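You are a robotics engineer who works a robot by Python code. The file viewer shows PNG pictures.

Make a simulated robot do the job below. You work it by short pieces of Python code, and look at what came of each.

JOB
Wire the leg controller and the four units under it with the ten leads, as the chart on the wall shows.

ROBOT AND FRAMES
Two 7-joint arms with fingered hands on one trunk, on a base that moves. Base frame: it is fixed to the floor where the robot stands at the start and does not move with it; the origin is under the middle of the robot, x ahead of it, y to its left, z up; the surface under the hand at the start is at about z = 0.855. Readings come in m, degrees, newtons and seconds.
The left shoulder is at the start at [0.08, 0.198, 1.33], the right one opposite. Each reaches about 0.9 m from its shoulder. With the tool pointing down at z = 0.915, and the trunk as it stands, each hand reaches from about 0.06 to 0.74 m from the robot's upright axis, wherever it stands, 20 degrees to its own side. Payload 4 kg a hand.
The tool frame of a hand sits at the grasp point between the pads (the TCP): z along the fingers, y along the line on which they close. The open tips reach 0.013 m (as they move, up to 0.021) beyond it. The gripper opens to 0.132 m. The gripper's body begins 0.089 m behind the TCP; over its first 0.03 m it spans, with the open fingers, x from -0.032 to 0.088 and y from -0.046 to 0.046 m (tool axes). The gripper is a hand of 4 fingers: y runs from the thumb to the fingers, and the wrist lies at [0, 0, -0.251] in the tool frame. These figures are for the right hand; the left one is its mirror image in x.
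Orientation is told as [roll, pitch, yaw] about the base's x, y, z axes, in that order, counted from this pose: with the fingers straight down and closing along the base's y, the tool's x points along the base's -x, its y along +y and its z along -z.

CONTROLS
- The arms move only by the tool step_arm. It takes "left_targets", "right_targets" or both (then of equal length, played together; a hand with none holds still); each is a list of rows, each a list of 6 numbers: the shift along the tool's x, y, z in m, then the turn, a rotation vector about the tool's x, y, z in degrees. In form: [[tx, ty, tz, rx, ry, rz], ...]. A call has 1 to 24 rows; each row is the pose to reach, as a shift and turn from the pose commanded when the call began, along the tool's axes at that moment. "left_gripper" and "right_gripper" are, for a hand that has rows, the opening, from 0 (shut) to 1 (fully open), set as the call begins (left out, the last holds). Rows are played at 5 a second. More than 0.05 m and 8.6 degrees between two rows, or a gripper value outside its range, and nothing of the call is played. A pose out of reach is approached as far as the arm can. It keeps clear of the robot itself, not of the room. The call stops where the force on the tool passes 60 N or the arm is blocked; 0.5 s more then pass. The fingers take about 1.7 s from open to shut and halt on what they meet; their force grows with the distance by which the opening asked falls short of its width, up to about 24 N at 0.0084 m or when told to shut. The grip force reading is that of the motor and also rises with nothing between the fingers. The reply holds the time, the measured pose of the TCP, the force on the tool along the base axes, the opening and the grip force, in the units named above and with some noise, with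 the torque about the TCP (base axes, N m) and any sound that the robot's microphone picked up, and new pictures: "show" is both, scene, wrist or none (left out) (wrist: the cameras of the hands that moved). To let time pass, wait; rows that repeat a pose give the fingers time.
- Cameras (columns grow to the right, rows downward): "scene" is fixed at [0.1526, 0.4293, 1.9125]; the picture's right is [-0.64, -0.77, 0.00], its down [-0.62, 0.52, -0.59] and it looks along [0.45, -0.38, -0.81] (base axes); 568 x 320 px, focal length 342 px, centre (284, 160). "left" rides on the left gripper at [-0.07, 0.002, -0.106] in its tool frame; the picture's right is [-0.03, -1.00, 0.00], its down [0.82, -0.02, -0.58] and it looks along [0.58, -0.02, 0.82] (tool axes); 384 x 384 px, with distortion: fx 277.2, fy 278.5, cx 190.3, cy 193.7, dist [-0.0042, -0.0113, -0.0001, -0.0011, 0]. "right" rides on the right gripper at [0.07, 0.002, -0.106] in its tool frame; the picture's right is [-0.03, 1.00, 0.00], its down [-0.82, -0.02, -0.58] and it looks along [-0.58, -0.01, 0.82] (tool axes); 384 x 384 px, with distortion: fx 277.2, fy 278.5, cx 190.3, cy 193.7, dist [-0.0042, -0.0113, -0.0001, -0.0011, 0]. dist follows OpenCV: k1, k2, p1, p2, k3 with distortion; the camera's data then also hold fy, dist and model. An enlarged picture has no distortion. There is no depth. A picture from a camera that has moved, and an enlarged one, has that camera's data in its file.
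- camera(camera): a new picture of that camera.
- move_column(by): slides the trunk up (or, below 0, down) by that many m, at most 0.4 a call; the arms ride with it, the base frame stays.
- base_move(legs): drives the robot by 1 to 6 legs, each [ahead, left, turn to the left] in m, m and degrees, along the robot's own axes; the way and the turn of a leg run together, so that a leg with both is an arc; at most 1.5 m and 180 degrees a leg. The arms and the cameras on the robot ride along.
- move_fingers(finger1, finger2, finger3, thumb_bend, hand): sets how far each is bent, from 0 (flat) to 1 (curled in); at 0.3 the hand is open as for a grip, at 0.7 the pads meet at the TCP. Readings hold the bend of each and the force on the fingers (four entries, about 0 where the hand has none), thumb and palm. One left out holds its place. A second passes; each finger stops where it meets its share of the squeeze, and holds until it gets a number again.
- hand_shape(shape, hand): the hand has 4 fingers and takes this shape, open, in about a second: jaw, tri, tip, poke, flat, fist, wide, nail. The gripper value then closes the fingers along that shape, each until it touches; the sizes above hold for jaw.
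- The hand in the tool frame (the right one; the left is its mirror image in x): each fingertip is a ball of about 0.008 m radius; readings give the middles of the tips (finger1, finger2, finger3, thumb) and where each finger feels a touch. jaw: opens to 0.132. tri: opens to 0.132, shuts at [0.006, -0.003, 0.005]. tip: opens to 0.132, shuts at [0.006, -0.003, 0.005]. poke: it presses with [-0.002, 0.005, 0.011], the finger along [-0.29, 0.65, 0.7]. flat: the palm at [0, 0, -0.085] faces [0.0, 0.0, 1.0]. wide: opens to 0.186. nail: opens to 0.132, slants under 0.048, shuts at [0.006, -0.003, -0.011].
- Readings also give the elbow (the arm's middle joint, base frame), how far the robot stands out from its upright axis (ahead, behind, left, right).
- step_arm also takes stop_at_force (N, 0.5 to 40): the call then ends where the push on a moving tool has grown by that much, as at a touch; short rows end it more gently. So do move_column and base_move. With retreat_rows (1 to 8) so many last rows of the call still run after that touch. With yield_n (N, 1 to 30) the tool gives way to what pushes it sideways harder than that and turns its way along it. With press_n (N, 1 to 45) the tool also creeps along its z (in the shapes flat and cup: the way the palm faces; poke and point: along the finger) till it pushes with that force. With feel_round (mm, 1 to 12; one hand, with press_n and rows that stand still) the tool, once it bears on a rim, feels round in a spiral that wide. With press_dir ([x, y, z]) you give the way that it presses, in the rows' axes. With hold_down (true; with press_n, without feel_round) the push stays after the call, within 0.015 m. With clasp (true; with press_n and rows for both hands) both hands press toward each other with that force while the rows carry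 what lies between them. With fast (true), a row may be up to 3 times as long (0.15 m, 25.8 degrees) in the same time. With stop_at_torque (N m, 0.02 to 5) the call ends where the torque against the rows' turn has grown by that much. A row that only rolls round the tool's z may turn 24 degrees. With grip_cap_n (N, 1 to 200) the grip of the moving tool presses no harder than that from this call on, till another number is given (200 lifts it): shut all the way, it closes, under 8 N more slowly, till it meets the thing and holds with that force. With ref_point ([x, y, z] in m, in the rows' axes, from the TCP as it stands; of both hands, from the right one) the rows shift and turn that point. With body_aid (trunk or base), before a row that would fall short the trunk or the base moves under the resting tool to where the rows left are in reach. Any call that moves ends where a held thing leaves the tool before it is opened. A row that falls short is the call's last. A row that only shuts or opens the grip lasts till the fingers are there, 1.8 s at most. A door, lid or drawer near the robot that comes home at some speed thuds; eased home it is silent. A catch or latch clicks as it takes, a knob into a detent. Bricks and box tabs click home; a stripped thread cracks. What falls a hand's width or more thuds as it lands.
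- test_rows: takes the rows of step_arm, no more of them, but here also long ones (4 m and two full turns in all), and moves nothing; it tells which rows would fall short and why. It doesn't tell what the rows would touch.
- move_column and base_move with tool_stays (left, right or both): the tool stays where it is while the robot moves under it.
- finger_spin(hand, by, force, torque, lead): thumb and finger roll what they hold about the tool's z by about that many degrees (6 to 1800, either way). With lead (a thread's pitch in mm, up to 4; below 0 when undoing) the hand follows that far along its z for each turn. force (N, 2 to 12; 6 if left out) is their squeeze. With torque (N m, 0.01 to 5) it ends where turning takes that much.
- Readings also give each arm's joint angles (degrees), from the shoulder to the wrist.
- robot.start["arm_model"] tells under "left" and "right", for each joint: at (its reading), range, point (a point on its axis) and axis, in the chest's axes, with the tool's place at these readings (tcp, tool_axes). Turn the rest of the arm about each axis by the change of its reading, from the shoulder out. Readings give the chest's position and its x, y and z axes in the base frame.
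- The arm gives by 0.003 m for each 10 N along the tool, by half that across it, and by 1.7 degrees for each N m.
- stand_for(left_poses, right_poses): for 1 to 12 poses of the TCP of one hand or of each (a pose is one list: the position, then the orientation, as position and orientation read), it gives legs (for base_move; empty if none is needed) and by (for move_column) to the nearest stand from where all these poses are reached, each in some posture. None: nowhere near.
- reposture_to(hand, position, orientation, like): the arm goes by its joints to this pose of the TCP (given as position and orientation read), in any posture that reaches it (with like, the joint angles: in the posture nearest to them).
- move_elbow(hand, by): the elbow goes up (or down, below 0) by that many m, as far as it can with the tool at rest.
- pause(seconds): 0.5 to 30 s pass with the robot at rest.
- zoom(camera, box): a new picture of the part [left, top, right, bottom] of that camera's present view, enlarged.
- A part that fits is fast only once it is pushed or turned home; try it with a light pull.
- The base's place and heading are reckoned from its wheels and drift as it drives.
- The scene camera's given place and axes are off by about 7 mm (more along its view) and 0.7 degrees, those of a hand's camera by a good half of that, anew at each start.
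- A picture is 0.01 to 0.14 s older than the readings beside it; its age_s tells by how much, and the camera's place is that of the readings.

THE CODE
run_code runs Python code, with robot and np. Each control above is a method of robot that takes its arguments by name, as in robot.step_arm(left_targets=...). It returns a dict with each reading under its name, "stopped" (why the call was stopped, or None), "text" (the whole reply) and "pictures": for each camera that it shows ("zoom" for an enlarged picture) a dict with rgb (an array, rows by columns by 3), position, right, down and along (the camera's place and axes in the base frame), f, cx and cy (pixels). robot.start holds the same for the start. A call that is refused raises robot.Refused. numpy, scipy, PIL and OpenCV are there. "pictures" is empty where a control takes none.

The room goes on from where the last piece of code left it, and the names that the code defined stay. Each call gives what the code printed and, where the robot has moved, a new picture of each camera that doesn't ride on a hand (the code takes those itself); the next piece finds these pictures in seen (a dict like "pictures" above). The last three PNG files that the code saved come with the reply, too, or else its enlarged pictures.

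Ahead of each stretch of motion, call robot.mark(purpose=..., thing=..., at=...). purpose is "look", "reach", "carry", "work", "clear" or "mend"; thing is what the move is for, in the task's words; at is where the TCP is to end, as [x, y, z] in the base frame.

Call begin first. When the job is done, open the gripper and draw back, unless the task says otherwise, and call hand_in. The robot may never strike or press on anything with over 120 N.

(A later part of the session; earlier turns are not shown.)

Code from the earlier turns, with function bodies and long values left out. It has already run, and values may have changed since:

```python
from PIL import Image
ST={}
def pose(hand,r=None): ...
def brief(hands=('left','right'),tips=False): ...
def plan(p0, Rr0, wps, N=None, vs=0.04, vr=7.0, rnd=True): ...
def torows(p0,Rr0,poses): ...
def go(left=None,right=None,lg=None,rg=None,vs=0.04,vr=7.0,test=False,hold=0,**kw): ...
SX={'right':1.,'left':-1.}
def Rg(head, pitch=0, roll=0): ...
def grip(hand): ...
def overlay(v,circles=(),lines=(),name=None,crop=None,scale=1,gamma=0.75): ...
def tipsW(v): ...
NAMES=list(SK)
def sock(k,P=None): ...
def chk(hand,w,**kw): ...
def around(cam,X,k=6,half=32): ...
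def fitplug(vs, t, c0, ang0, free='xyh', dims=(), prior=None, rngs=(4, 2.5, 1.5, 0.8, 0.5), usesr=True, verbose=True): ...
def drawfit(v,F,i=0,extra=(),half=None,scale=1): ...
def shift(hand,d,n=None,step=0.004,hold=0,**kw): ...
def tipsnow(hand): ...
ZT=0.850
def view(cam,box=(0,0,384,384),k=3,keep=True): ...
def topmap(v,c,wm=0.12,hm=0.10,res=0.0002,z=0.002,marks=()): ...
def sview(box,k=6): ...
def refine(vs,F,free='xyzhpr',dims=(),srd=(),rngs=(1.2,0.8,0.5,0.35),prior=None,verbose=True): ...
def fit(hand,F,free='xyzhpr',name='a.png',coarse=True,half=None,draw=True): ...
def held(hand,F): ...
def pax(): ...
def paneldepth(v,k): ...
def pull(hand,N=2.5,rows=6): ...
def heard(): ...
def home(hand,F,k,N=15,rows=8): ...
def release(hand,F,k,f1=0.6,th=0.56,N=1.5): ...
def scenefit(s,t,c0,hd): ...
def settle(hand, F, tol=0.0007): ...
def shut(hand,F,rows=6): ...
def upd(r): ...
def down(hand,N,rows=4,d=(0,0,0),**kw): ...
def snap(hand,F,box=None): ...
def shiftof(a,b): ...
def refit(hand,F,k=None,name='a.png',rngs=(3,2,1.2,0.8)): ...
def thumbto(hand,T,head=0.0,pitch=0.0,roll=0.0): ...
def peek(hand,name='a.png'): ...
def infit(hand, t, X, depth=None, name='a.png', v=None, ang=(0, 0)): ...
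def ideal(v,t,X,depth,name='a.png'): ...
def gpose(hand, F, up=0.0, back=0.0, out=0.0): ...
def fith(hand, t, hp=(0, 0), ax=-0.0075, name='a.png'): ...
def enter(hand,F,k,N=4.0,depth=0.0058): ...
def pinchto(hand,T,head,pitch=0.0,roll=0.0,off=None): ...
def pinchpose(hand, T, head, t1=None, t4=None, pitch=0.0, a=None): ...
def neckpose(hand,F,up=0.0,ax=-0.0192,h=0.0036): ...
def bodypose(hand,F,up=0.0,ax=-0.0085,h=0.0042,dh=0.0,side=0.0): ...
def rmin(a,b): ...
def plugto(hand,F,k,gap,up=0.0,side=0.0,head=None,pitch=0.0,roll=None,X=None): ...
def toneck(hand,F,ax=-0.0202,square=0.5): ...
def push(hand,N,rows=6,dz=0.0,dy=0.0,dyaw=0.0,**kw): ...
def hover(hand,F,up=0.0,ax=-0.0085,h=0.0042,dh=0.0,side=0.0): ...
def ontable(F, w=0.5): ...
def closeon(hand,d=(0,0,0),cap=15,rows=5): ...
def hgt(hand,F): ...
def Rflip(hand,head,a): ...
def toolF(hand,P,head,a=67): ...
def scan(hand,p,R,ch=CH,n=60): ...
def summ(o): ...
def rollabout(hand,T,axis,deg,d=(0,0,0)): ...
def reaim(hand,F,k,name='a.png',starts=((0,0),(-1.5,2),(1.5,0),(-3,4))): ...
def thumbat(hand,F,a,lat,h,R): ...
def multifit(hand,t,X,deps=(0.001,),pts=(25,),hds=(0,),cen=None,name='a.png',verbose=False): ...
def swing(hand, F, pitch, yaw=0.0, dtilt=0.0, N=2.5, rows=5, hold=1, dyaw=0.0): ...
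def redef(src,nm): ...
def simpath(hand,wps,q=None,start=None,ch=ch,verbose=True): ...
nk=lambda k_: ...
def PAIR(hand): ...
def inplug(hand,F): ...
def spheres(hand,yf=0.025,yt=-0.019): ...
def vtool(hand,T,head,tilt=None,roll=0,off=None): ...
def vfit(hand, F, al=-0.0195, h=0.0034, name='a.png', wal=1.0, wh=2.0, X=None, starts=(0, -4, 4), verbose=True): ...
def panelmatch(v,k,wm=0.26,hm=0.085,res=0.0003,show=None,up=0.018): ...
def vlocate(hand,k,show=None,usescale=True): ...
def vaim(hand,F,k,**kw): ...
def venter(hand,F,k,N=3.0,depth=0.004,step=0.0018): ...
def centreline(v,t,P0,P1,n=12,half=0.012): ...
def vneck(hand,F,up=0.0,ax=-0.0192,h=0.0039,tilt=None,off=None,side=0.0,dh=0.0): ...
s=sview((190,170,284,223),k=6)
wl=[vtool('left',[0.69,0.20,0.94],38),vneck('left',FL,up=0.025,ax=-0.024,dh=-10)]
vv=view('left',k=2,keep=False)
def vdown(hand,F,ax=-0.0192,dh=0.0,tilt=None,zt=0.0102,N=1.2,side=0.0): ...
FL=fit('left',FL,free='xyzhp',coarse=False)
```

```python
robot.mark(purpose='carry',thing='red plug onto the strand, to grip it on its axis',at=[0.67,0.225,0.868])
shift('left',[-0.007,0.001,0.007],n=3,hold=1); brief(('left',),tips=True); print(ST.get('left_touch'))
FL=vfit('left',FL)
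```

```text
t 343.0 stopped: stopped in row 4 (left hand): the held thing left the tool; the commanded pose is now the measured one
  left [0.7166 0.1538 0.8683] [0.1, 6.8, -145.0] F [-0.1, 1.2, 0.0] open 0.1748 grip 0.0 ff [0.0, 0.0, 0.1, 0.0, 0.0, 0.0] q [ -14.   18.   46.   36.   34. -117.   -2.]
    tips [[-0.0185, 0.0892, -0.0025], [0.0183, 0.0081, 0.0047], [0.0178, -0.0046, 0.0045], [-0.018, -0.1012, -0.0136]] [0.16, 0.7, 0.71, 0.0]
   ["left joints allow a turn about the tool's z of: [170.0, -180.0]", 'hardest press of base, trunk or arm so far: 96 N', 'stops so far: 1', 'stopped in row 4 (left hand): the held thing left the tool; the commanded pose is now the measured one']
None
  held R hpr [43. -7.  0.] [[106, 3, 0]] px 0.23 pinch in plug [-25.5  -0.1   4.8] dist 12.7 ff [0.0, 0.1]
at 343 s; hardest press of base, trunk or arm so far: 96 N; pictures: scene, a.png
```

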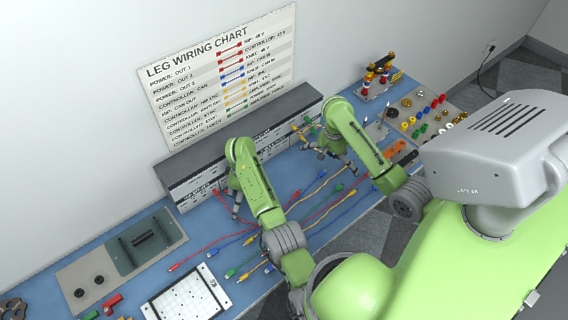

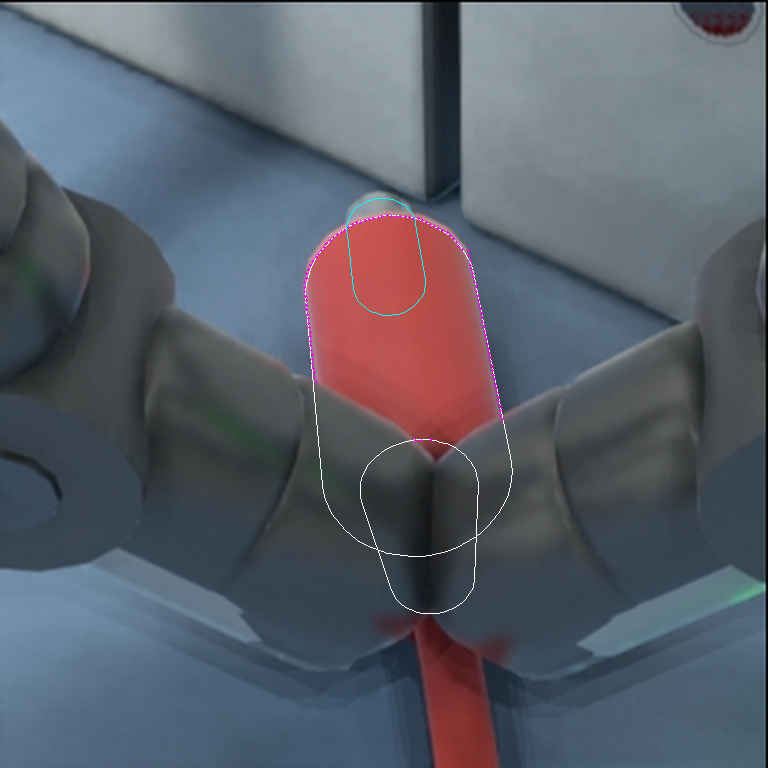

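```python
robot.mark(purpose='mend',thing='red plug, take it by its body',at=[0.726,0.158,0.864])
upd(robot.move_fingers(finger2=0.652,finger3=0.652,hand='left')); print(ST['left_fingertips'])
def tablefit(hand,t,c0,hd,name='a.png'):
    v=around(hand,np.r_[c0[:2],0.856]+Rg(hd)@[-0.005,0,0],k=4,half=48); res=[]
    for dh,dx in((0,0),(5,0),(-5,0),(0,0.004),(0,-0.004)):
        try:
            Fa=fitplug([v],t,np.r_[c0[:2],0.856]+Rg(hd)@[dx,0,0],[hd+dh,0,0],free='xyh',rngs=(6,4,2.5,1.5),verbose=False); Fa=refine([v],Fa,free='xyzh',rngs=(1.5,1.0,0.7,0.5,0.35),verbose=False)
            res.append((np.dot(Fa['n'][0],[1,1,2])/(0.7+Fa['rms'])-5*abs(Fa['c'][2]-0.856)*1000,Fa))
            if sum(Fa['n'][0])>225 and Fa['rms']<0.4: break
        except Exception as e_: pass
    F=max(res,key=lambda a:a[0])[1]; F['v']=v; P,hd_,pt,rl=grip(hand); Gh=Rg(hd_,pt,rl); F['rel']=(Gh.T@(F['c']-P),Gh.T@F['G'])
    print(t,F['c'].round(4),'head %.1f'%F['ang'][0],F['n'],'px %.2f'%F['rms'],'tips',inplug(hand,F).tolist())
    if name: Image.fromarray(drawfit(v,F,0,extra=[(q,0.008,'red') for q in tipsW(v)[PAIR(hand)]],scale=2)).save(name)
    return F
FL=tablefit('left','R',np.array([0.749,0.177]),43)
for dh,tl in((-10,7),(-13,7),(-8,10),(-5,14)):
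    Fh=dict(FL,c=np.r_[FL['c'][:2],ZT]); chk('left',[vneck('left',Fh,ax=-0.0095,h=0.0104,dh=dh,tilt=tl)])
```

```text
[[-0.0185, 0.0892, -0.0025], [0.019, 0.0165, 0.006], [0.0181, -0.0158, 0.0046], [-0.018, -0.1012, -0.0136]]
R [0.7511 0.18   0.8564] head 44.2 [[174, 65, 21]] px 0.21 tips [[-26.5, -14.2, 8.3], [-22.4, 17.8, 9.5]]
left clearance mm {'panel': (-4.9, 'f2_1'), 'table': (1.6, 'f2_0')}
left clearance mm {'panel': (-2.5, 'f2_1'), 'table': (1.6, 'f2_0')}
left clearance mm {'panel': (-6.1, 'f1_0'), 'table': (1.6, 'f2_0')}
left clearance mm {'panel': (-11.0, 'f1_0'), 'table': (1.6, 'f2_0')}
at 344 s; hardest press of base, trunk or arm so far: 96 N; pictures: scene, a.png
```

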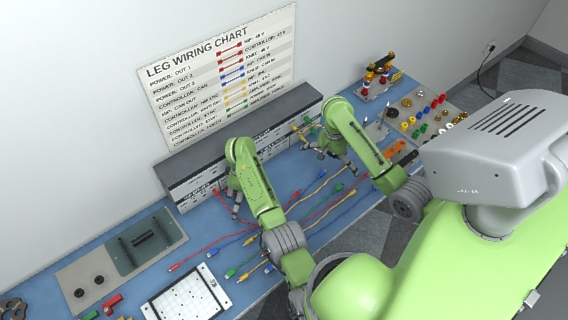

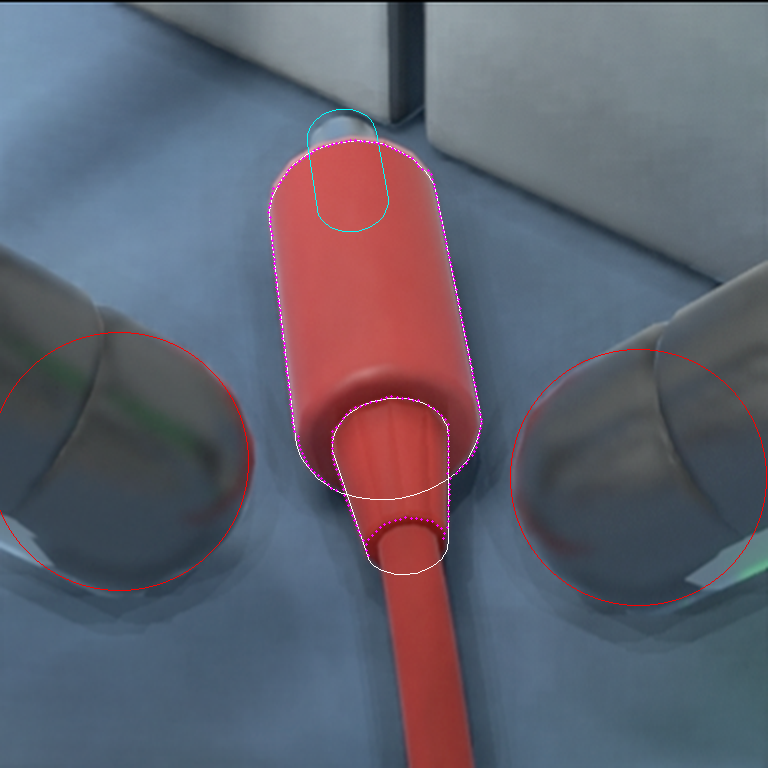

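```python
Fh=dict(FL,c=np.r_[FL['c'][:2],ZT])
w=[vneck('left',Fh,ax=-0.016,h=0.0125,dh=-13,tilt=11,side=0.0006),vneck('left',Fh,ax=-0.0098,h=0.0103,dh=-13,tilt=11,side=0.0006)]
print(((w[-1][0]+np.array(ST['left_fingertips'])@w[-1][1].T)).round(4))
go(left=w,vs=0.004,vr=2.5,hold=1,stop_at_force=6); print(((tipsnow('left')[:,2]-ZT)*1000).round(1),ST['left_contact_force'],ST.get('left_touch'))
FL=tablefit('left','R',FL['c'],FL['ang'][0])
```

```text
[[0.7572 0.0779 0.8609]
 [0.7525 0.16   0.8597]
 [0.7348 0.1871 0.8609]
 [0.6573 0.2401 0.8719]]
[ 9.6  9.7  9.5 20.6] [-0.4, -0.1, -0.3] None
R [0.7514 0.1801 0.8547] head 44.3 [[169, 64, 21]] px 0.22 tips [[-13.6, -15.1, 5.0], [-7.2, 16.0, 4.8]]
at 345 s; hardest press of base, trunk or arm so far: 96 N; pictures: scene, a.png
```

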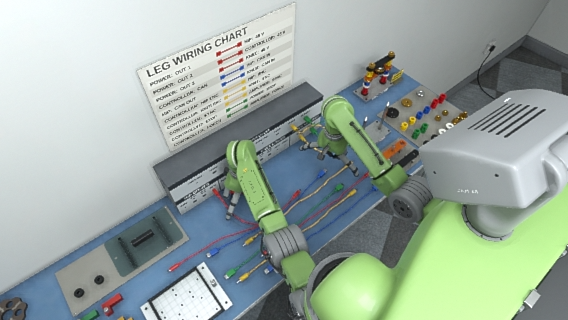

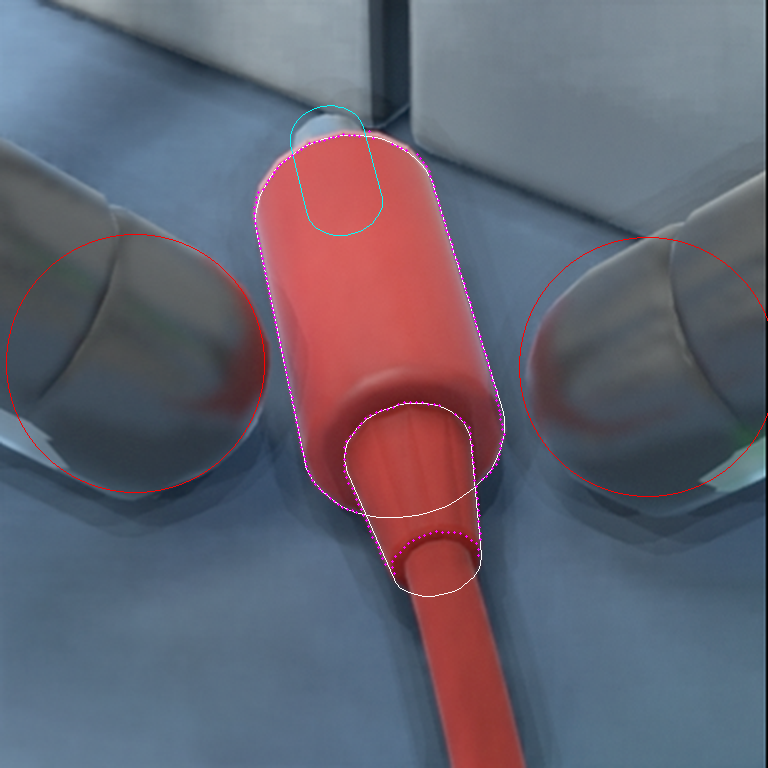

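```python
shift('left',Rg(44)@[0.002,0.0002,-0.0008],n=2,hold=1,stop_at_force=6); print(((tipsnow('left')[:,2]-ZT)*1000).round(1),ST['left_contact_force'],ST.get('left_touch'),ST['stopped'])
upd(robot.move_fingers(finger2=0.70,finger3=0.70,hand='left')); brief(('left',),tips=True); print(ST.get('left_touch'))
FL=fit('left',FL,free='xyzh',coarse=True); print(hgt('left',FL))
```

```text
[11.1 11.2 10.9 21.7] [-0.6, -0.2, 1.9] [None, [0.0141, 0.0151, 0.0138], [0.0138, -0.0149, 0.0139], None] None
t 347.7 stopped: None
  left [0.7293 0.1646 0.8639] [0.0, 11.2, -148.6] F [-0.1, 0.5, 3.9] open 0.1748 grip 2.7 ff [0.0, 2.4, 2.8, 0.0, 0.0, 0.0] q [ -14.   18.   44.   39.   29. -113.   -8.]
    tips [[-0.0185, 0.0892, -0.0025], [0.018, 0.0142, 0.0068], [0.0174, -0.0129, 0.0075], [-0.018, -0.1012, -0.0136]] [0.16, 0.66, 0.66, 0.0]
   ['hardest press of base, trunk or arm so far: 96 N', 'stops so far: 1']
[None, [0.0146, 0.0108, 0.014], [0.016, -0.0099, 0.0148], None]
R c [0.7516 0.1793 0.8566] hpr [43.5  0.   0. ] {} {} med px 0.32 [[127, 57, 21]]
  pinch in plug mm [-42.6   8.2  -1.1] plug-in-hand hpr [15.4 37.8 -9.6] tips [[-10.8, -13.1, 4.1], [-5.5, 13.4, 3.3]]
h 3.72 along -8.1 dist 27.1
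at 348 s; hardest press of base, trunk or arm so far: 96 N; pictures: scene, a.png
```

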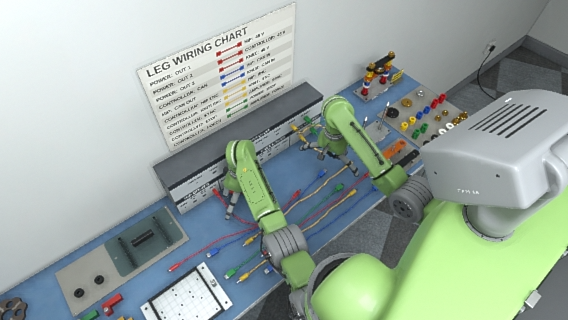

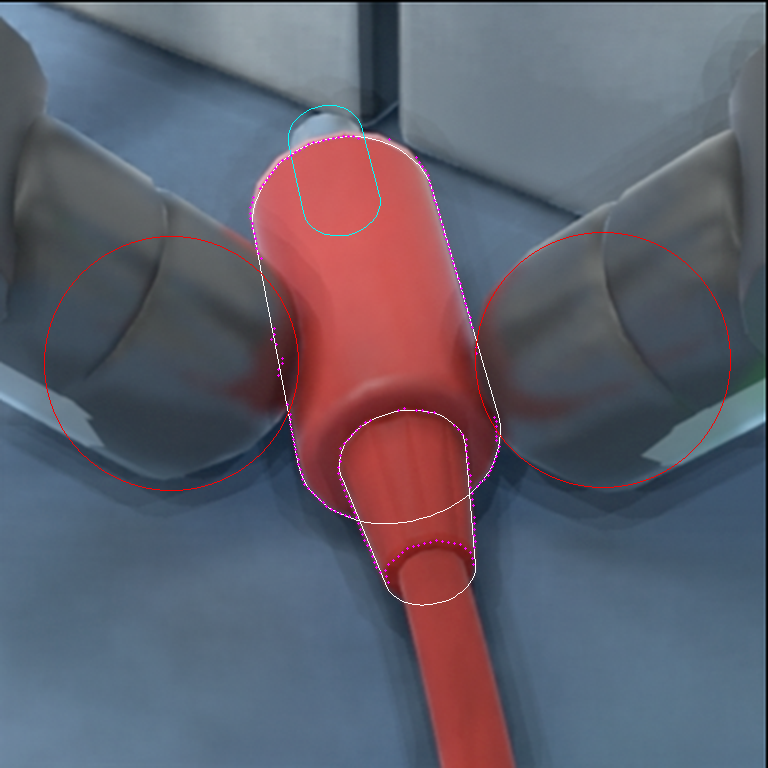

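```python
off=np.array(ST['left_fingertips'])[[1,2]].mean(0); T=tipsnow('left')[[1,2]].mean(0)
p,R=pose('left'); ps=plan(p,R,[vtool('left',T+[-0.013,0.003,0.0002],42,3,off=off)],N=5); ps+=[ps[-1]]
upd(robot.step_arm(left_targets=torows(p,R,ps),press_n=1.5,press_dir=[float(a) for a in R.T@[0,0,-1.]])); brief(('left',),tips=True); print(ST.get('left_touch'))
FL=fit('left',dict(FL,c=FL['c']+[-0.013,0.003,0],ang=np.array([FL['ang'][0]+5,0,0])),free='xyzhp',coarse=True); print(hgt('left',FL))
```

```text
t 349.2 stopped: stopped in row 6 (left hand): the held thing left the tool; the commanded pose is now the measured one
  left [0.7199 0.1651 0.8661] [0.2, 4.8, -140.3] F [-1.2, 0.4, 1.1] open 0.1748 grip 0.7 ff [0.0, 0.9, 1.0, 0.0, 0.0, 0.0] q [ -12.   21.   45.   33.   36. -117.    1.]
    tips [[-0.0185, 0.0892, -0.0025], [0.0178, 0.017, 0.0082], [0.0179, -0.0105, 0.0086], [-0.018, -0.1012, -0.0136]] [0.16, 0.64, 0.67, 0.0]
   ["left joints allow a turn about the tool's z of: [180.0, -170.0]", 'hardest press of base, trunk or arm so far: 96 N', 'stops so far: 1', 'stopped in row 6 (left hand): the held thing left the tool; the commanded pose is now the measured one']
[None, [0.0139, 0.0146, 0.016], [0.0149, -0.0096, 0.016], None]
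R c [0.7431 0.1819 0.8565] hpr [46.8 -0.8  0. ] {} {} med px 0.19 [[150, 59, 20]]
  pinch in plug mm [-45.6   7.5   2.4] plug-in-hand hpr [ 9.9 44.  -6.8] tips [[-12.0, -13.8, 2.8], [-8.5, 13.5, 2.3]]
h 2.54 along -10.2 dist 27.5
at 349 s; hardest press of base, trunk or arm so far: 96 N; pictures: scene, a.png
```

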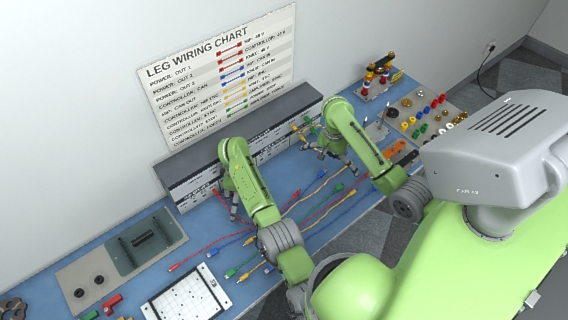

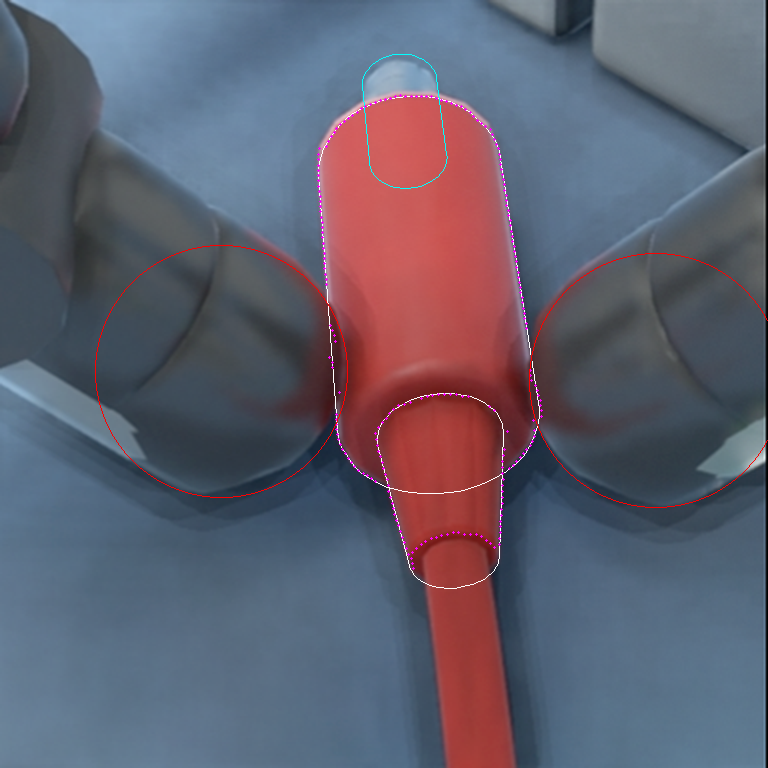

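```python
off=np.array(ST['left_fingertips'])[[1,2]].mean(0); T=tipsnow('left')[[1,2]].mean(0)
go(left=[vtool('left',T+Rg(47)@[0.003,0,0.0009],46,2,off=off)],vs=0.002,vr=3); print(ST['left_contact_force'],ST.get('left_touch'),ST['left_fingertips'])
upd(robot.move_fingers(finger2=0.72,finger3=0.72,hand='left')); brief(('left',),tips=True); print(ST.get('left_touch'))
FL=fit('left',FL,free='xyzhp',coarse=True); print(hgt('left',FL))
```

```text
STOPPED stopped in row 2 (left hand): the held thing left the tool; the commanded pose is now the measured one
[0.4, 0.0, -0.2] [None, [0.0177, 0.0087, 0.0104], [0.0176, -0.0047, 0.0126], None] [[-0.0185, 0.0892, -0.0025], [0.018, 0.0164, 0.0085], [0.0182, -0.0098, 0.0098], [-0.018, -0.1012, -0.0136]]
t 351.1 stopped: None
  left [0.7208 0.1636 0.8676] [0.0, 4.3, -139.8] F [0.0, -0.2, 0.3] open 0.1754 grip 1.3 ff [0.0, 1.2, 1.1, 0.1, 0.0, 0.0] q [ -12.   22.   45.   32.   36. -118.    2.]
    tips [[-0.0185, 0.0892, -0.0025], [0.0177, 0.0142, 0.0081], [0.0181, -0.0121, 0.0075], [-0.018, -0.1012, -0.0136]] [0.15, 0.66, 0.67, 0.0]
   ['hardest press of base, trunk or arm so far: 96 N', 'stops so far: 1']
[None, [0.0179, 0.0071, 0.0085], [0.019, -0.0055, 0.0097], None]
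R c [0.7429 0.1819 0.8578] hpr [45.4 -2.   0. ] {} {} med px 0.25 [[141, 56, 20]]
  pinch in plug mm [-46.2   4.5   1.8] plug-in-hand hpr [ 7.2 43.4 -5.2] tips [[-11.8, -12.9, 2.6], [-9.0, 13.3, 3.4]]
h 3.00 along -10.4 dist 26.3
at 351 s; hardest press of base, trunk or arm so far: 96 N; pictures: scene, a.png
```

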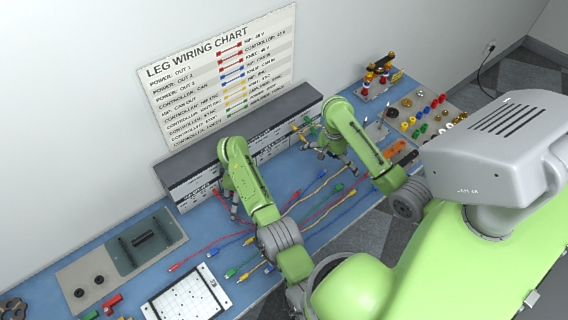

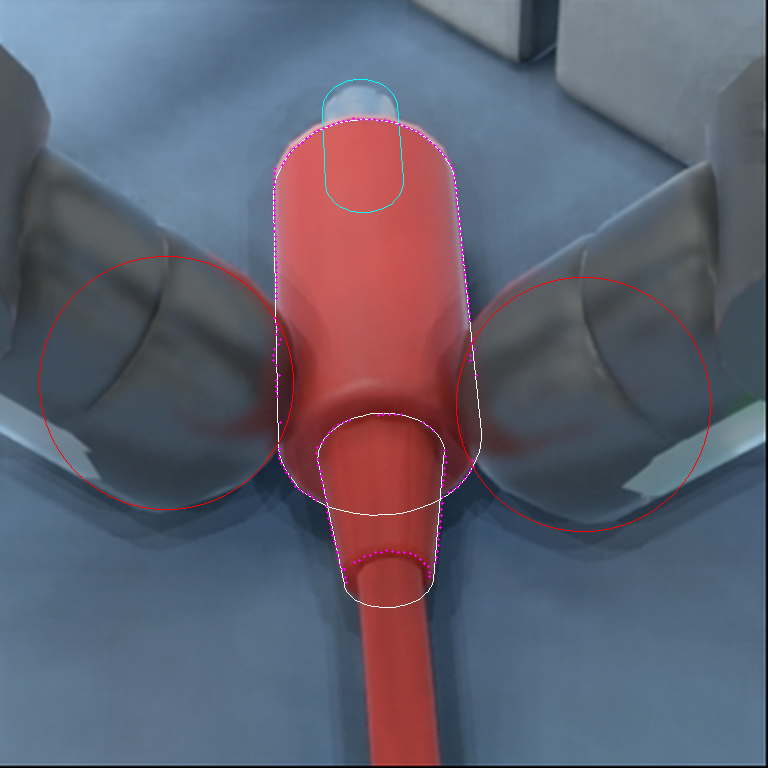

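```python
upd(robot.move_fingers(finger2=0.76,finger3=0.76,hand='left')); brief(('left',),tips=True); print(ST.get('left_touch'))
FL=fit('left',FL,free='xyzhp',coarse=False); print(hgt('left',FL))
```

```text
t 352.0 stopped: None
  left [0.7208 0.1636 0.8676] [0.0, 4.3, -139.8] F [-0.1, 1.1, 0.1] open 0.1754 grip 5.2 ff [0.1, 4.9, 4.8, 0.1, 0.0, 0.0] q [ -12.   22.   45.   32.   36. -118.    2.]
    tips [[-0.0185, 0.0892, -0.0025], [0.0183, 0.0126, 0.0066], [0.0176, -0.0121, 0.007], [-0.018, -0.1012, -0.0136]] [0.15, 0.67, 0.67, 0.0]
   ['hardest press of base, trunk or arm so far: 96 N', 'stops so far: 1']
[None, [0.0178, 0.0057, 0.0089], [0.0187, -0.0056, 0.0084], None]
R c [0.7426 0.1824 0.8581] hpr [44.3 -2.1  0. ] {} {} med px 0.32 [[131, 58, 19]]
  pinch in plug mm [-46.4   3.    1.4] plug-in-hand hpr [ 5.7 43.5 -4.1] tips [[-11.1, -12.1, 3.8], [-10.0, 12.5, 3.4]]
h 3.65 along -10.5 dist 24.7
at 352 s; hardest press of base, trunk or arm so far: 96 N; pictures: scene, a.png
```

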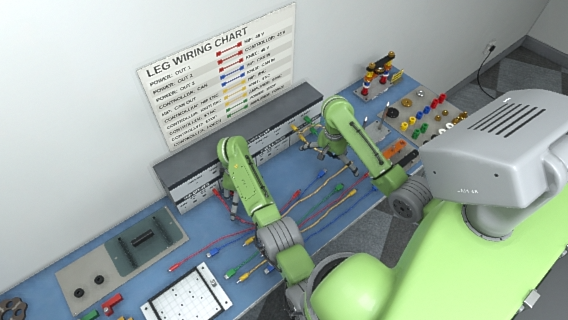

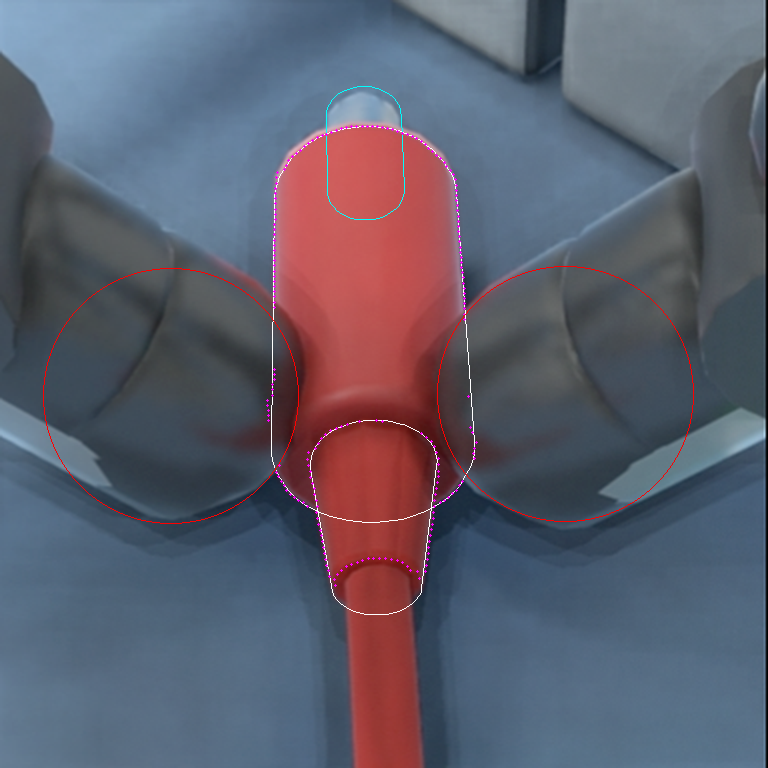

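```python
off=np.array(ST['left_fingertips'])[[1,2]].mean(0); T=tipsnow('left')[[1,2]].mean(0)
w=[vtool('left',T+[-0.008,0.002,0.012],41,4,off=off),vtool('left',[0.705,0.192,0.891],50,3,off=off),vtool('left',[0.686,0.240,0.890],66,-1,off=off),vtool('left',[0.678,0.257,0.873],69,-5,off=off)]
chk('left',w)
robot.mark(purpose='carry',thing='red plug onto the strand, to grip it on its axis',at=w[-1][0].tolist())
go(left=w,vs=0.012,vr=4,hold=1); brief(('left',),tips=True); print(ST.get('left_touch'))
FL=fit('left',held('left',FL),free='xyzhp',coarse=True); print(hgt('left',FL))
vv=view('left',k=2,keep=False); overlay(vv,name='b.png')
```

```text
left clearance mm {'panel': (-3.3, 'f1_0'), 'table': (8.0, 'f3_0')}
t 354.4 stopped: None
  left [0.6715 0.2429 0.8796] [0.0, -5.2, -110.9] F [-0.6, 1.0, -0.4] open 0.1754 grip 4.7 ff [0.0, 4.8, 4.8, 0.0, 0.1, 0.0] q [  -0.    7.   63.   30.   50. -128.   26.]
    tips [[-0.0185, 0.0892, -0.0025], [0.0183, 0.0126, 0.0066], [0.0176, -0.0121, 0.007], [-0.018, -0.1012, -0.0136]] [0.15, 0.67, 0.67, 0.0]
   ["left joints allow a turn about the tool's z of: [220.0, -150.0]", 'hardest press of base, trunk or arm so far: 96 N', 'stops so far: 1']
[None, [0.0185, 0.0055, 0.0089], [0.019, -0.0054, 0.0093], None]
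R c [0.6813 0.27   0.8643] hpr [ 73.1 -16.8   0.7] {} {} med px 0.36 [[122, 20, 2]]
  pinch in plug mm [-48.5   2.8  -2.2] plug-in-hand hpr [ 4.9 38.3 -3.5] tips [[-13.6, -12.2, 3.4], [-12.5, 12.5, 3.1]]
h 3.28 along -13.0 dist 24.7
at 354 s; hardest press of base, trunk or arm so far: 96 N; pictures: scene, a.png, b.png
```

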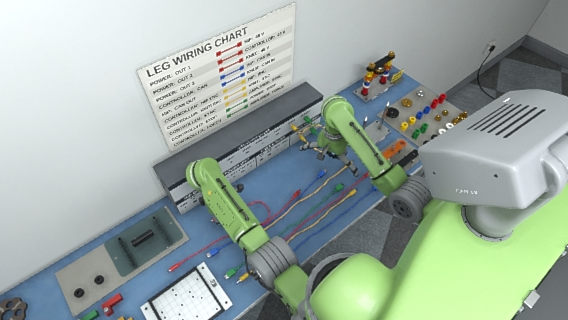

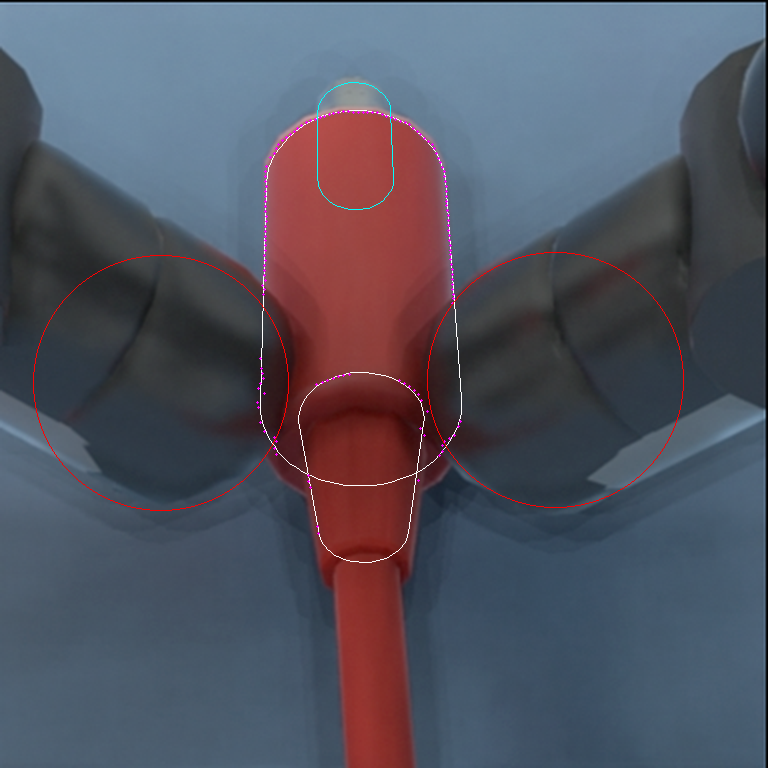

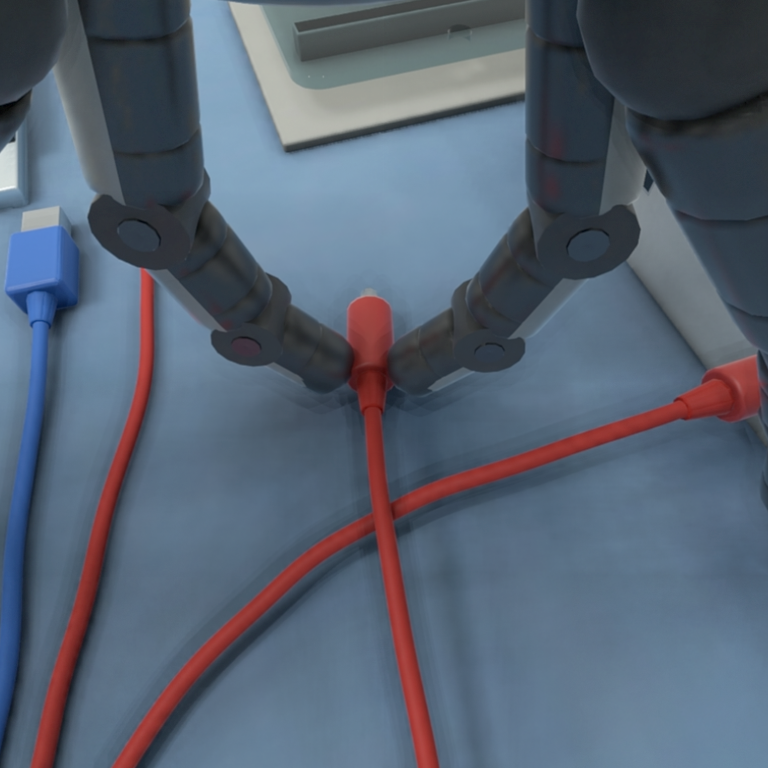

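```python
shift('left',[0,0,-0.0052],n=2)
upd(robot.move_fingers(finger2=0.648,finger3=0.648,hand='left')); brief(('left',),tips=True); print(ST.get('left_touch'))
def freefit(hand,F,name='a.png',dps=(0,4,-4,8),dhs=(0,),ground=False):
    t=F['t']; v=around(hand,F['c']+Rg(*F['ang'])@[-0.005,0,0],k=4,half=48); res=[]
    for dp in dps:
      for dh in dhs:
        for dx,dz in((0,0),(0.002,-0.002),(-0.002,0),(0,-0.003)):
            try:
                Fa=fitplug([v],t,F['c']+Rg(F['ang'][0])@[dx,0,dz],[F['ang'][0]+dh,F['ang'][1]+dp,0],free='xyh',rngs=(4,2.5,1.5),verbose=False); Fa=refine([v],Fa,free='xyzhp',rngs=(1.5,1.0,0.7,0.5,0.35),verbose=False)
                res.append((np.dot(Fa['n'][0],[1,1.5,3])/(0.7+Fa['rms']),Fa))
            except Exception as e_: pass
        if res and max(r_[0] for r_ in res)>290: break
      if res and max(r_[0] for r_ in res)>290: break
    F=max(res,key=lambda a:a[0])[1]; F['v']=v; P,hd_,pt,rl=grip(hand); Gh=Rg(hd_,pt,rl); F['rel']=(Gh.T@(F['c']-P),Gh.T@F['G'])
    low=(F['c']+F['G']@[0.012,0,-0.00645])[2]-ZT; nkz=(F['c']+F['G']@[-0.0195,0,0])[2]-ZT
    print(t,F['c'].round(4),'hp',F['ang'][:2].round(1),F['n'],'px %.2f'%F['rms'],'tips',inplug(hand,F).tolist(),'front edge %.1f neck %.1f mm over table'%(low*1000,nkz*1000))
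    if name: Image.fromarray(drawfit(v,F,0,extra=[(q,0.008,'red') for q in tipsW(v)[PAIR(hand)]],scale=2)).save(name)
    return F
T=tipsnow('left')[[1,2]].mean(0); ang=np.array([72,-12,0.])
FL=freefit('left',dict(t='R',c=T-Rg(*ang)@[-0.0105,0,0.004],ang=ang))
vv=view('left',k=2,keep=False); overlay(vv,name='b.png')
```

```text
t 356.3 stopped: None
  left [0.6706 0.2421 0.8749] [0.0, -5.1, -111.0] F [0.3, 0.3, 0.5] open 0.1754 grip 0.0 ff [0.0, 0.0, 0.1, 0.1, 0.0, 0.0] q [  -0.    7.   62.   30.   50. -127.   25.]
    tips [[-0.0185, 0.0892, -0.0025], [0.0188, 0.0175, 0.0062], [0.0181, -0.0175, 0.0059], [-0.018, -0.1012, -0.0136]] [0.15, 0.64, 0.64, 0.0]
   ['hardest press of base, trunk or arm so far: 96 N', 'stops so far: 1']
None
R [0.6793 0.2663 0.8579] hp [77.1 -9.9] [[174, 56, 21]] px 0.23 tips [[-11.4, -16.8, 7.3], [-7.2, 17.9, 8.4]] front edge -0.5 neck 11.2 mm over table
at 356 s; hardest press of base, trunk or arm so far: 96 N; pictures: scene, a.png, b.png
```

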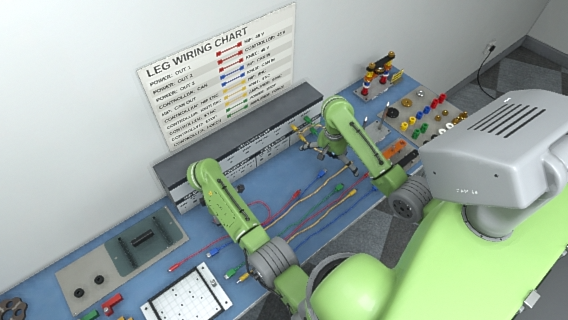

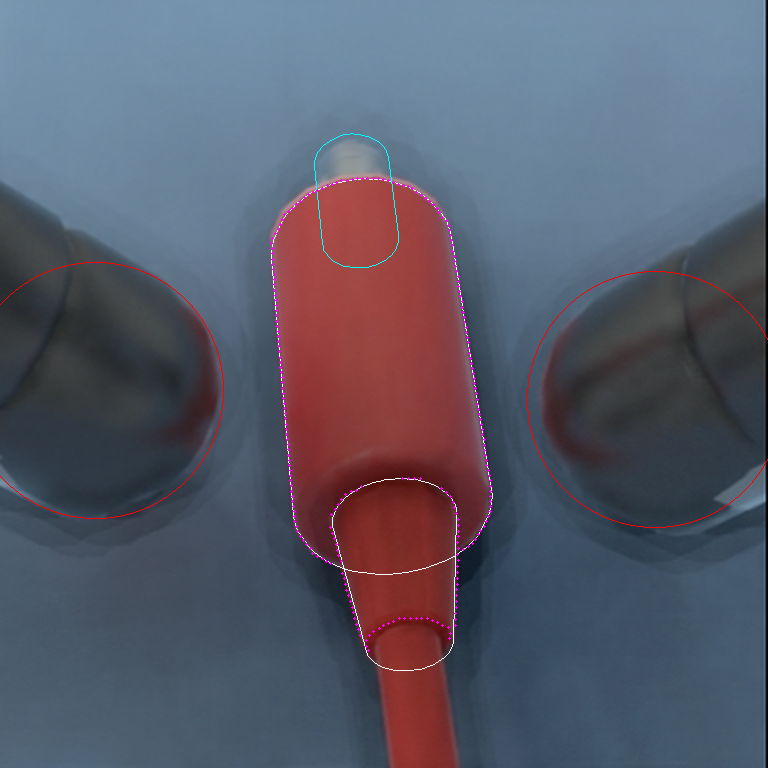

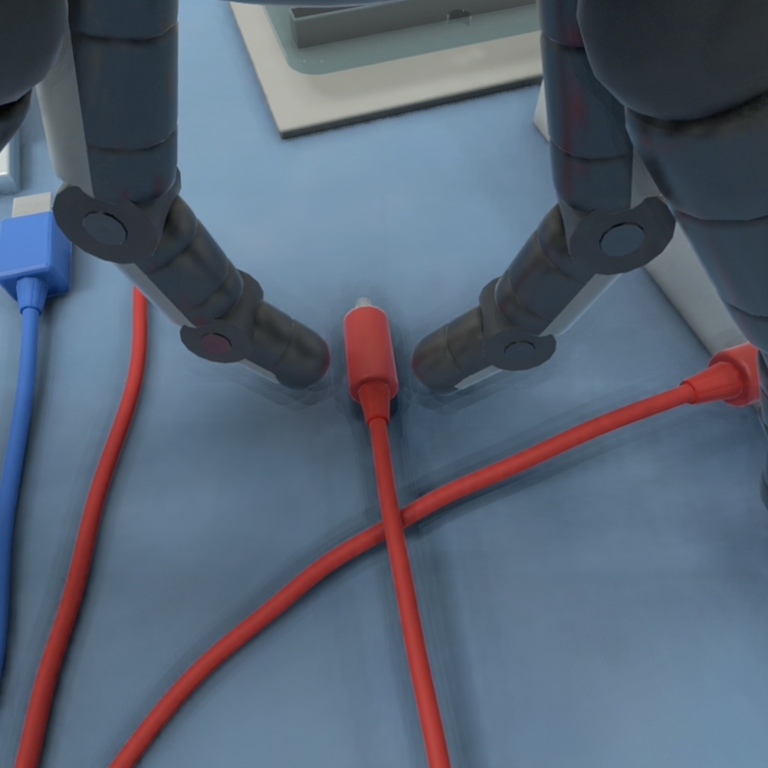

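```python
w=[vneck('left',FL,ax=-0.0188,h=0.0002,tilt=-3)]; chk('left',w)
robot.mark(purpose='reach',thing='red plug, by the neck',at=w[-1][0].tolist())
go(left=w,vs=0.005,vr=3,hold=1); print(ST['left_contact_force'],ST.get('left_touch'))
FL=freefit('left',FL,dps=(0,))
```

```text
left clearance mm {'panel': (0.9, 'f1_0'), 'table': (3.2, 'f2_0')}
[-0.8, 0.0, -0.5] None
R [0.6806 0.2674 0.8573] hp [77.3 -9.5] [[174, 62, 21]] px 0.29 tips [[-18.4, -18.1, 0.8], [-18.9, 16.4, 1.8]] front edge -1.1 neck 10.5 mm over table
at 357 s; hardest press of base, trunk or arm so far: 96 N; pictures: scene, a.png
```

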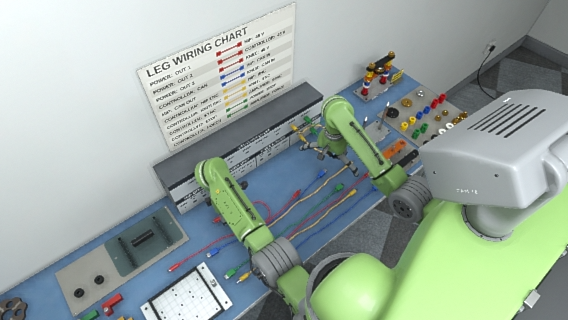

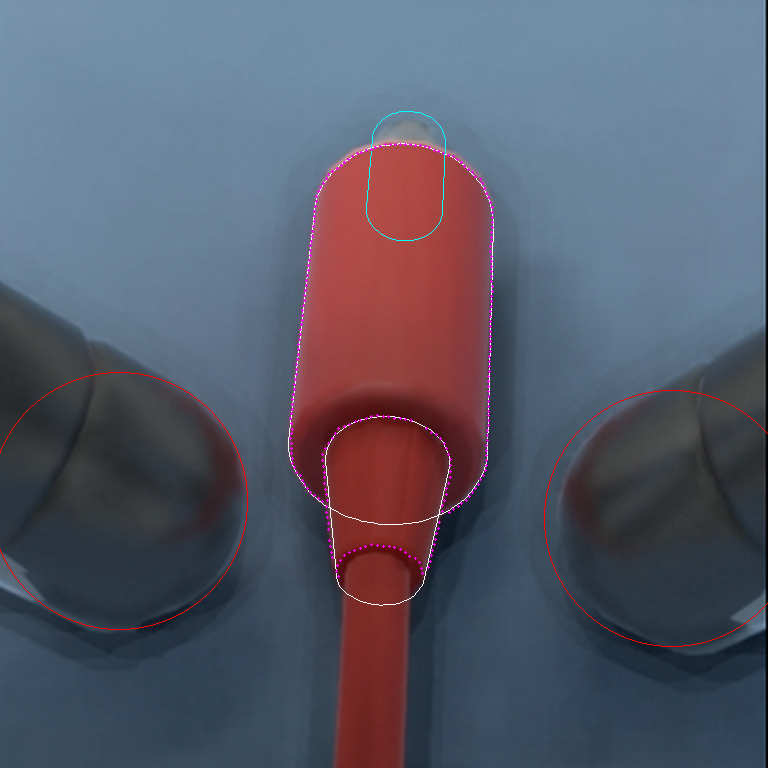

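```python
upd(robot.move_fingers(finger2=0.78,finger3=0.78,hand='left')); brief(('left',),tips=True); print(ST.get('left_touch'))
def theta(hand):
    tp=np.array(ST[hand+'_fingertips']); tc=ST.get(hand+'_touch') or [None]*4; o=[]
    for i in(1,2):
        if tc[i] is not None: d=np.array(tc[i])-tp[i]; o.append((round(float(np.degrees(np.arctan2(d[2],abs(d[1]))))),round(float(np.degrees(np.arctan2(-d[0]*SX[hand],abs(d[1])))))))
    return 'contact angles (down, ahead) %s dist %.1f ff %s'%(o,np.linalg.norm(tp[1]-tp[2])*1000,ST[hand+'_finger forces'][1:3])
print(theta('left'))
FL=vfit('left',FL,al=-0.019,h=0.0005,wh=0.7)
```

```text
t 358.3 stopped: None
  left [0.6728 0.2316 0.8681] [0.2, -2.8, -103.2] F [0.2, -0.2, 0.3] open 0.1754 grip 5.8 ff [0.0, 6.1, 5.9, 0.0, 0.0, 0.0] q [  -3.    6.   63.   30.   46. -124.   33.]
    tips [[-0.0185, 0.0892, -0.0025], [0.0181, 0.0085, 0.002], [0.0176, -0.0083, 0.0012], [-0.018, -0.1012, -0.0136]] [0.15, 0.71, 0.71, 0.0]
   ['hardest press of base, trunk or arm so far: 96 N', 'stops so far: 1']
[None, [0.0194, 0.0027, 0.0041], [0.0193, -0.0034, 0.0033], None]
contact angles (down, ahead) [(20, 13), (23, 19)] dist 16.8 ff [6.1, 5.9]
  held R hpr [ 77.3 -15.3   0. ] [[119, 1, 11]] px 0.30 pinch in plug [-21.2   0.5   2.4] dist 16.8 ff [6.1, 5.9]
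at 358 s; hardest press of base, trunk or arm so far: 96 N; pictures: scene, a.png
```

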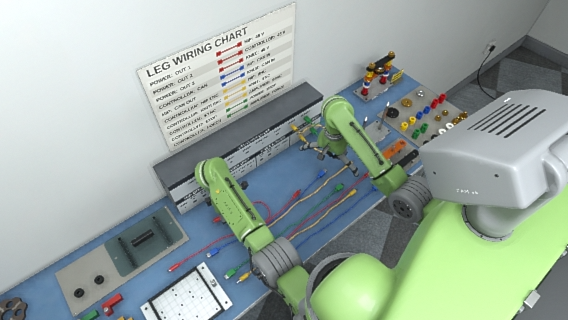

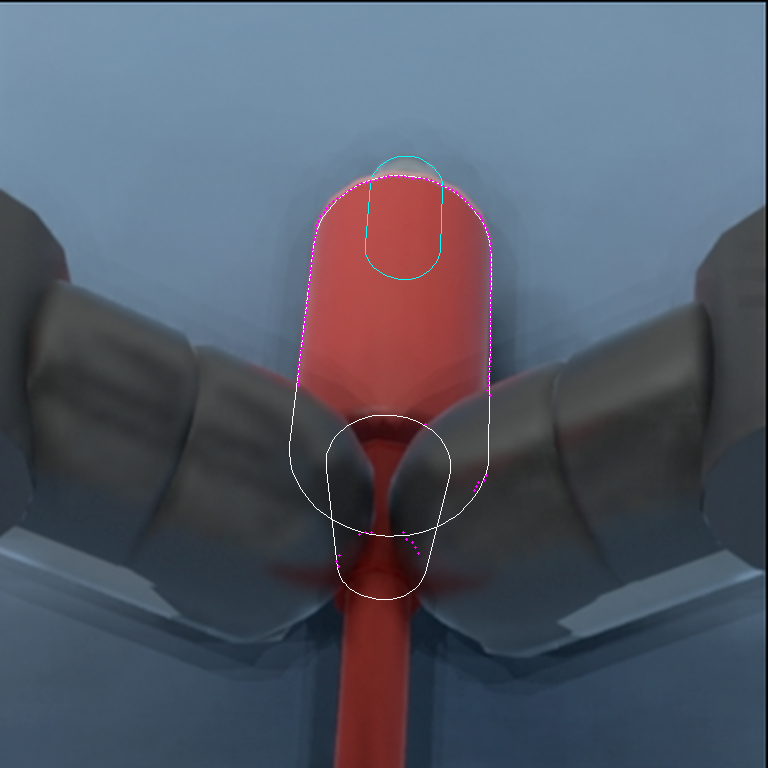

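```python
upd(robot.move_fingers(finger2=0.668,finger3=0.668,hand='left')); print(ST['left_fingertips'],ST['left_contact_force'],ST.get('left_touch'))
T=tipsnow('left')[[1,2]].mean(0); ang=np.array([77,-10,0.])
FL=freefit('left',dict(t='R',c=np.array([0.6806,0.2674,0.8573]),ang=ang))
```

```text
[[-0.0185, 0.0892, -0.0025], [0.0187, 0.015, 0.0049], [0.0183, -0.0149, 0.0049], [-0.018, -0.1012, -0.0136]] [-0.5, 0.4, 0.1] None
R [0.6812 0.2669 0.8574] hp [ 78.5 -10.2] [[173, 61, 21]] px 0.30 tips [[-18.8, -14.5, 1.7], [-18.3, 15.4, 1.7]] front edge -1.1 neck 10.8 mm over table
at 360 s; hardest press of base, trunk or arm so far: 96 N; pictures: scene, a.png
```

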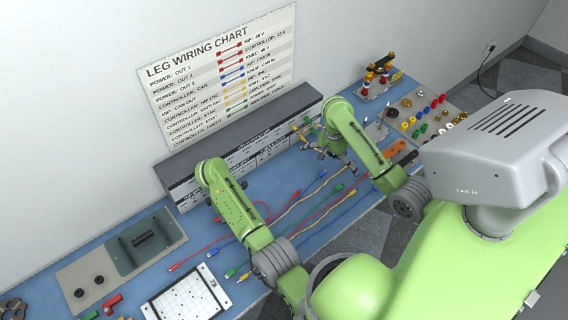

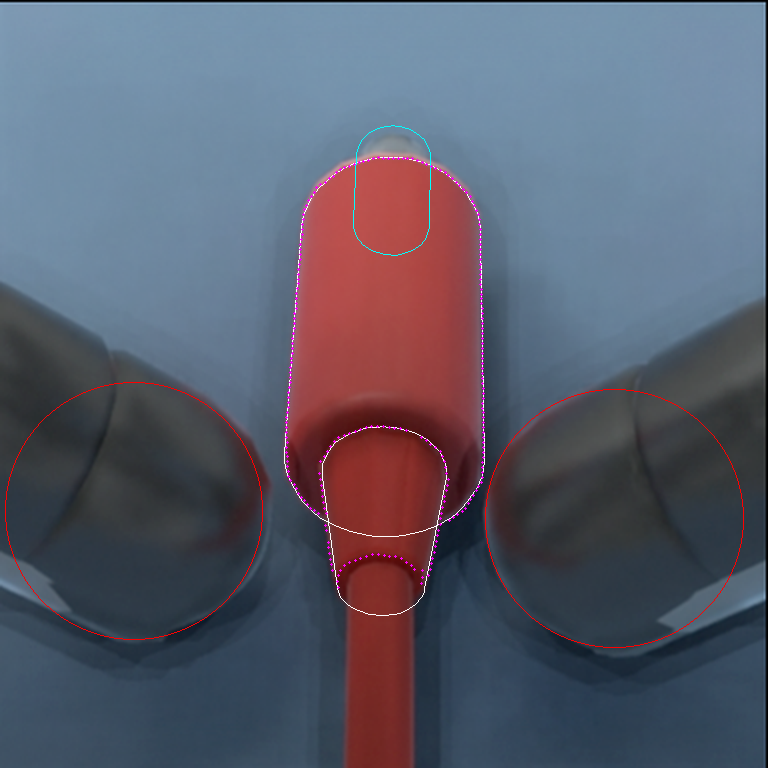

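```python
shift('left',Rg(78)@[-0.0003,-0.0003,-0.0018],n=1,hold=1); print(((tipsnow('left')[[1,2]][:,2]-ZT)*1000).round(1),ST['left_contact_force'],ST.get('left_touch'))
upd(robot.move_fingers(finger2=0.712,finger3=0.712,hand='left')); print(ST['left_fingertips'],ST['left_contact_force'],ST.get('left_touch')); print(theta('left'))
P,hd_,pt,rl=grip('left'); Gh=Rg(hd_,pt,rl); FL['rel']=(Gh.T@(FL['c']-P),Gh.T@FL['G'])
FL=vfit('left',FL,al=-0.019,h=0.0005,wh=0.7)
```

```text
[10.6 10.5] [-0.1, -0.2, -0.9] None
[[-0.0185, 0.0892, -0.0025], [0.0176, 0.0099, 0.006], [0.0174, -0.0088, 0.005], [-0.018, -0.1012, -0.0136]] [0.3, -0.5, 0.1] [None, [0.0193, 0.0043, 0.0049], [0.0188, -0.0026, 0.0041], None]
contact angles (down, ahead) [(-11, 17), (-8, 13)] dist 18.7 ff [7.4, 7.4]
  held R hpr [ 77.4 -10.6   0. ] [[136, 32, 14]] px 0.21 pinch in plug [-20.2  -0.1  -1.3] dist 18.7 ff [7.4, 7.4]
at 361 s; hardest press of base, trunk or arm so far: 96 N; pictures: scene, a.png
```

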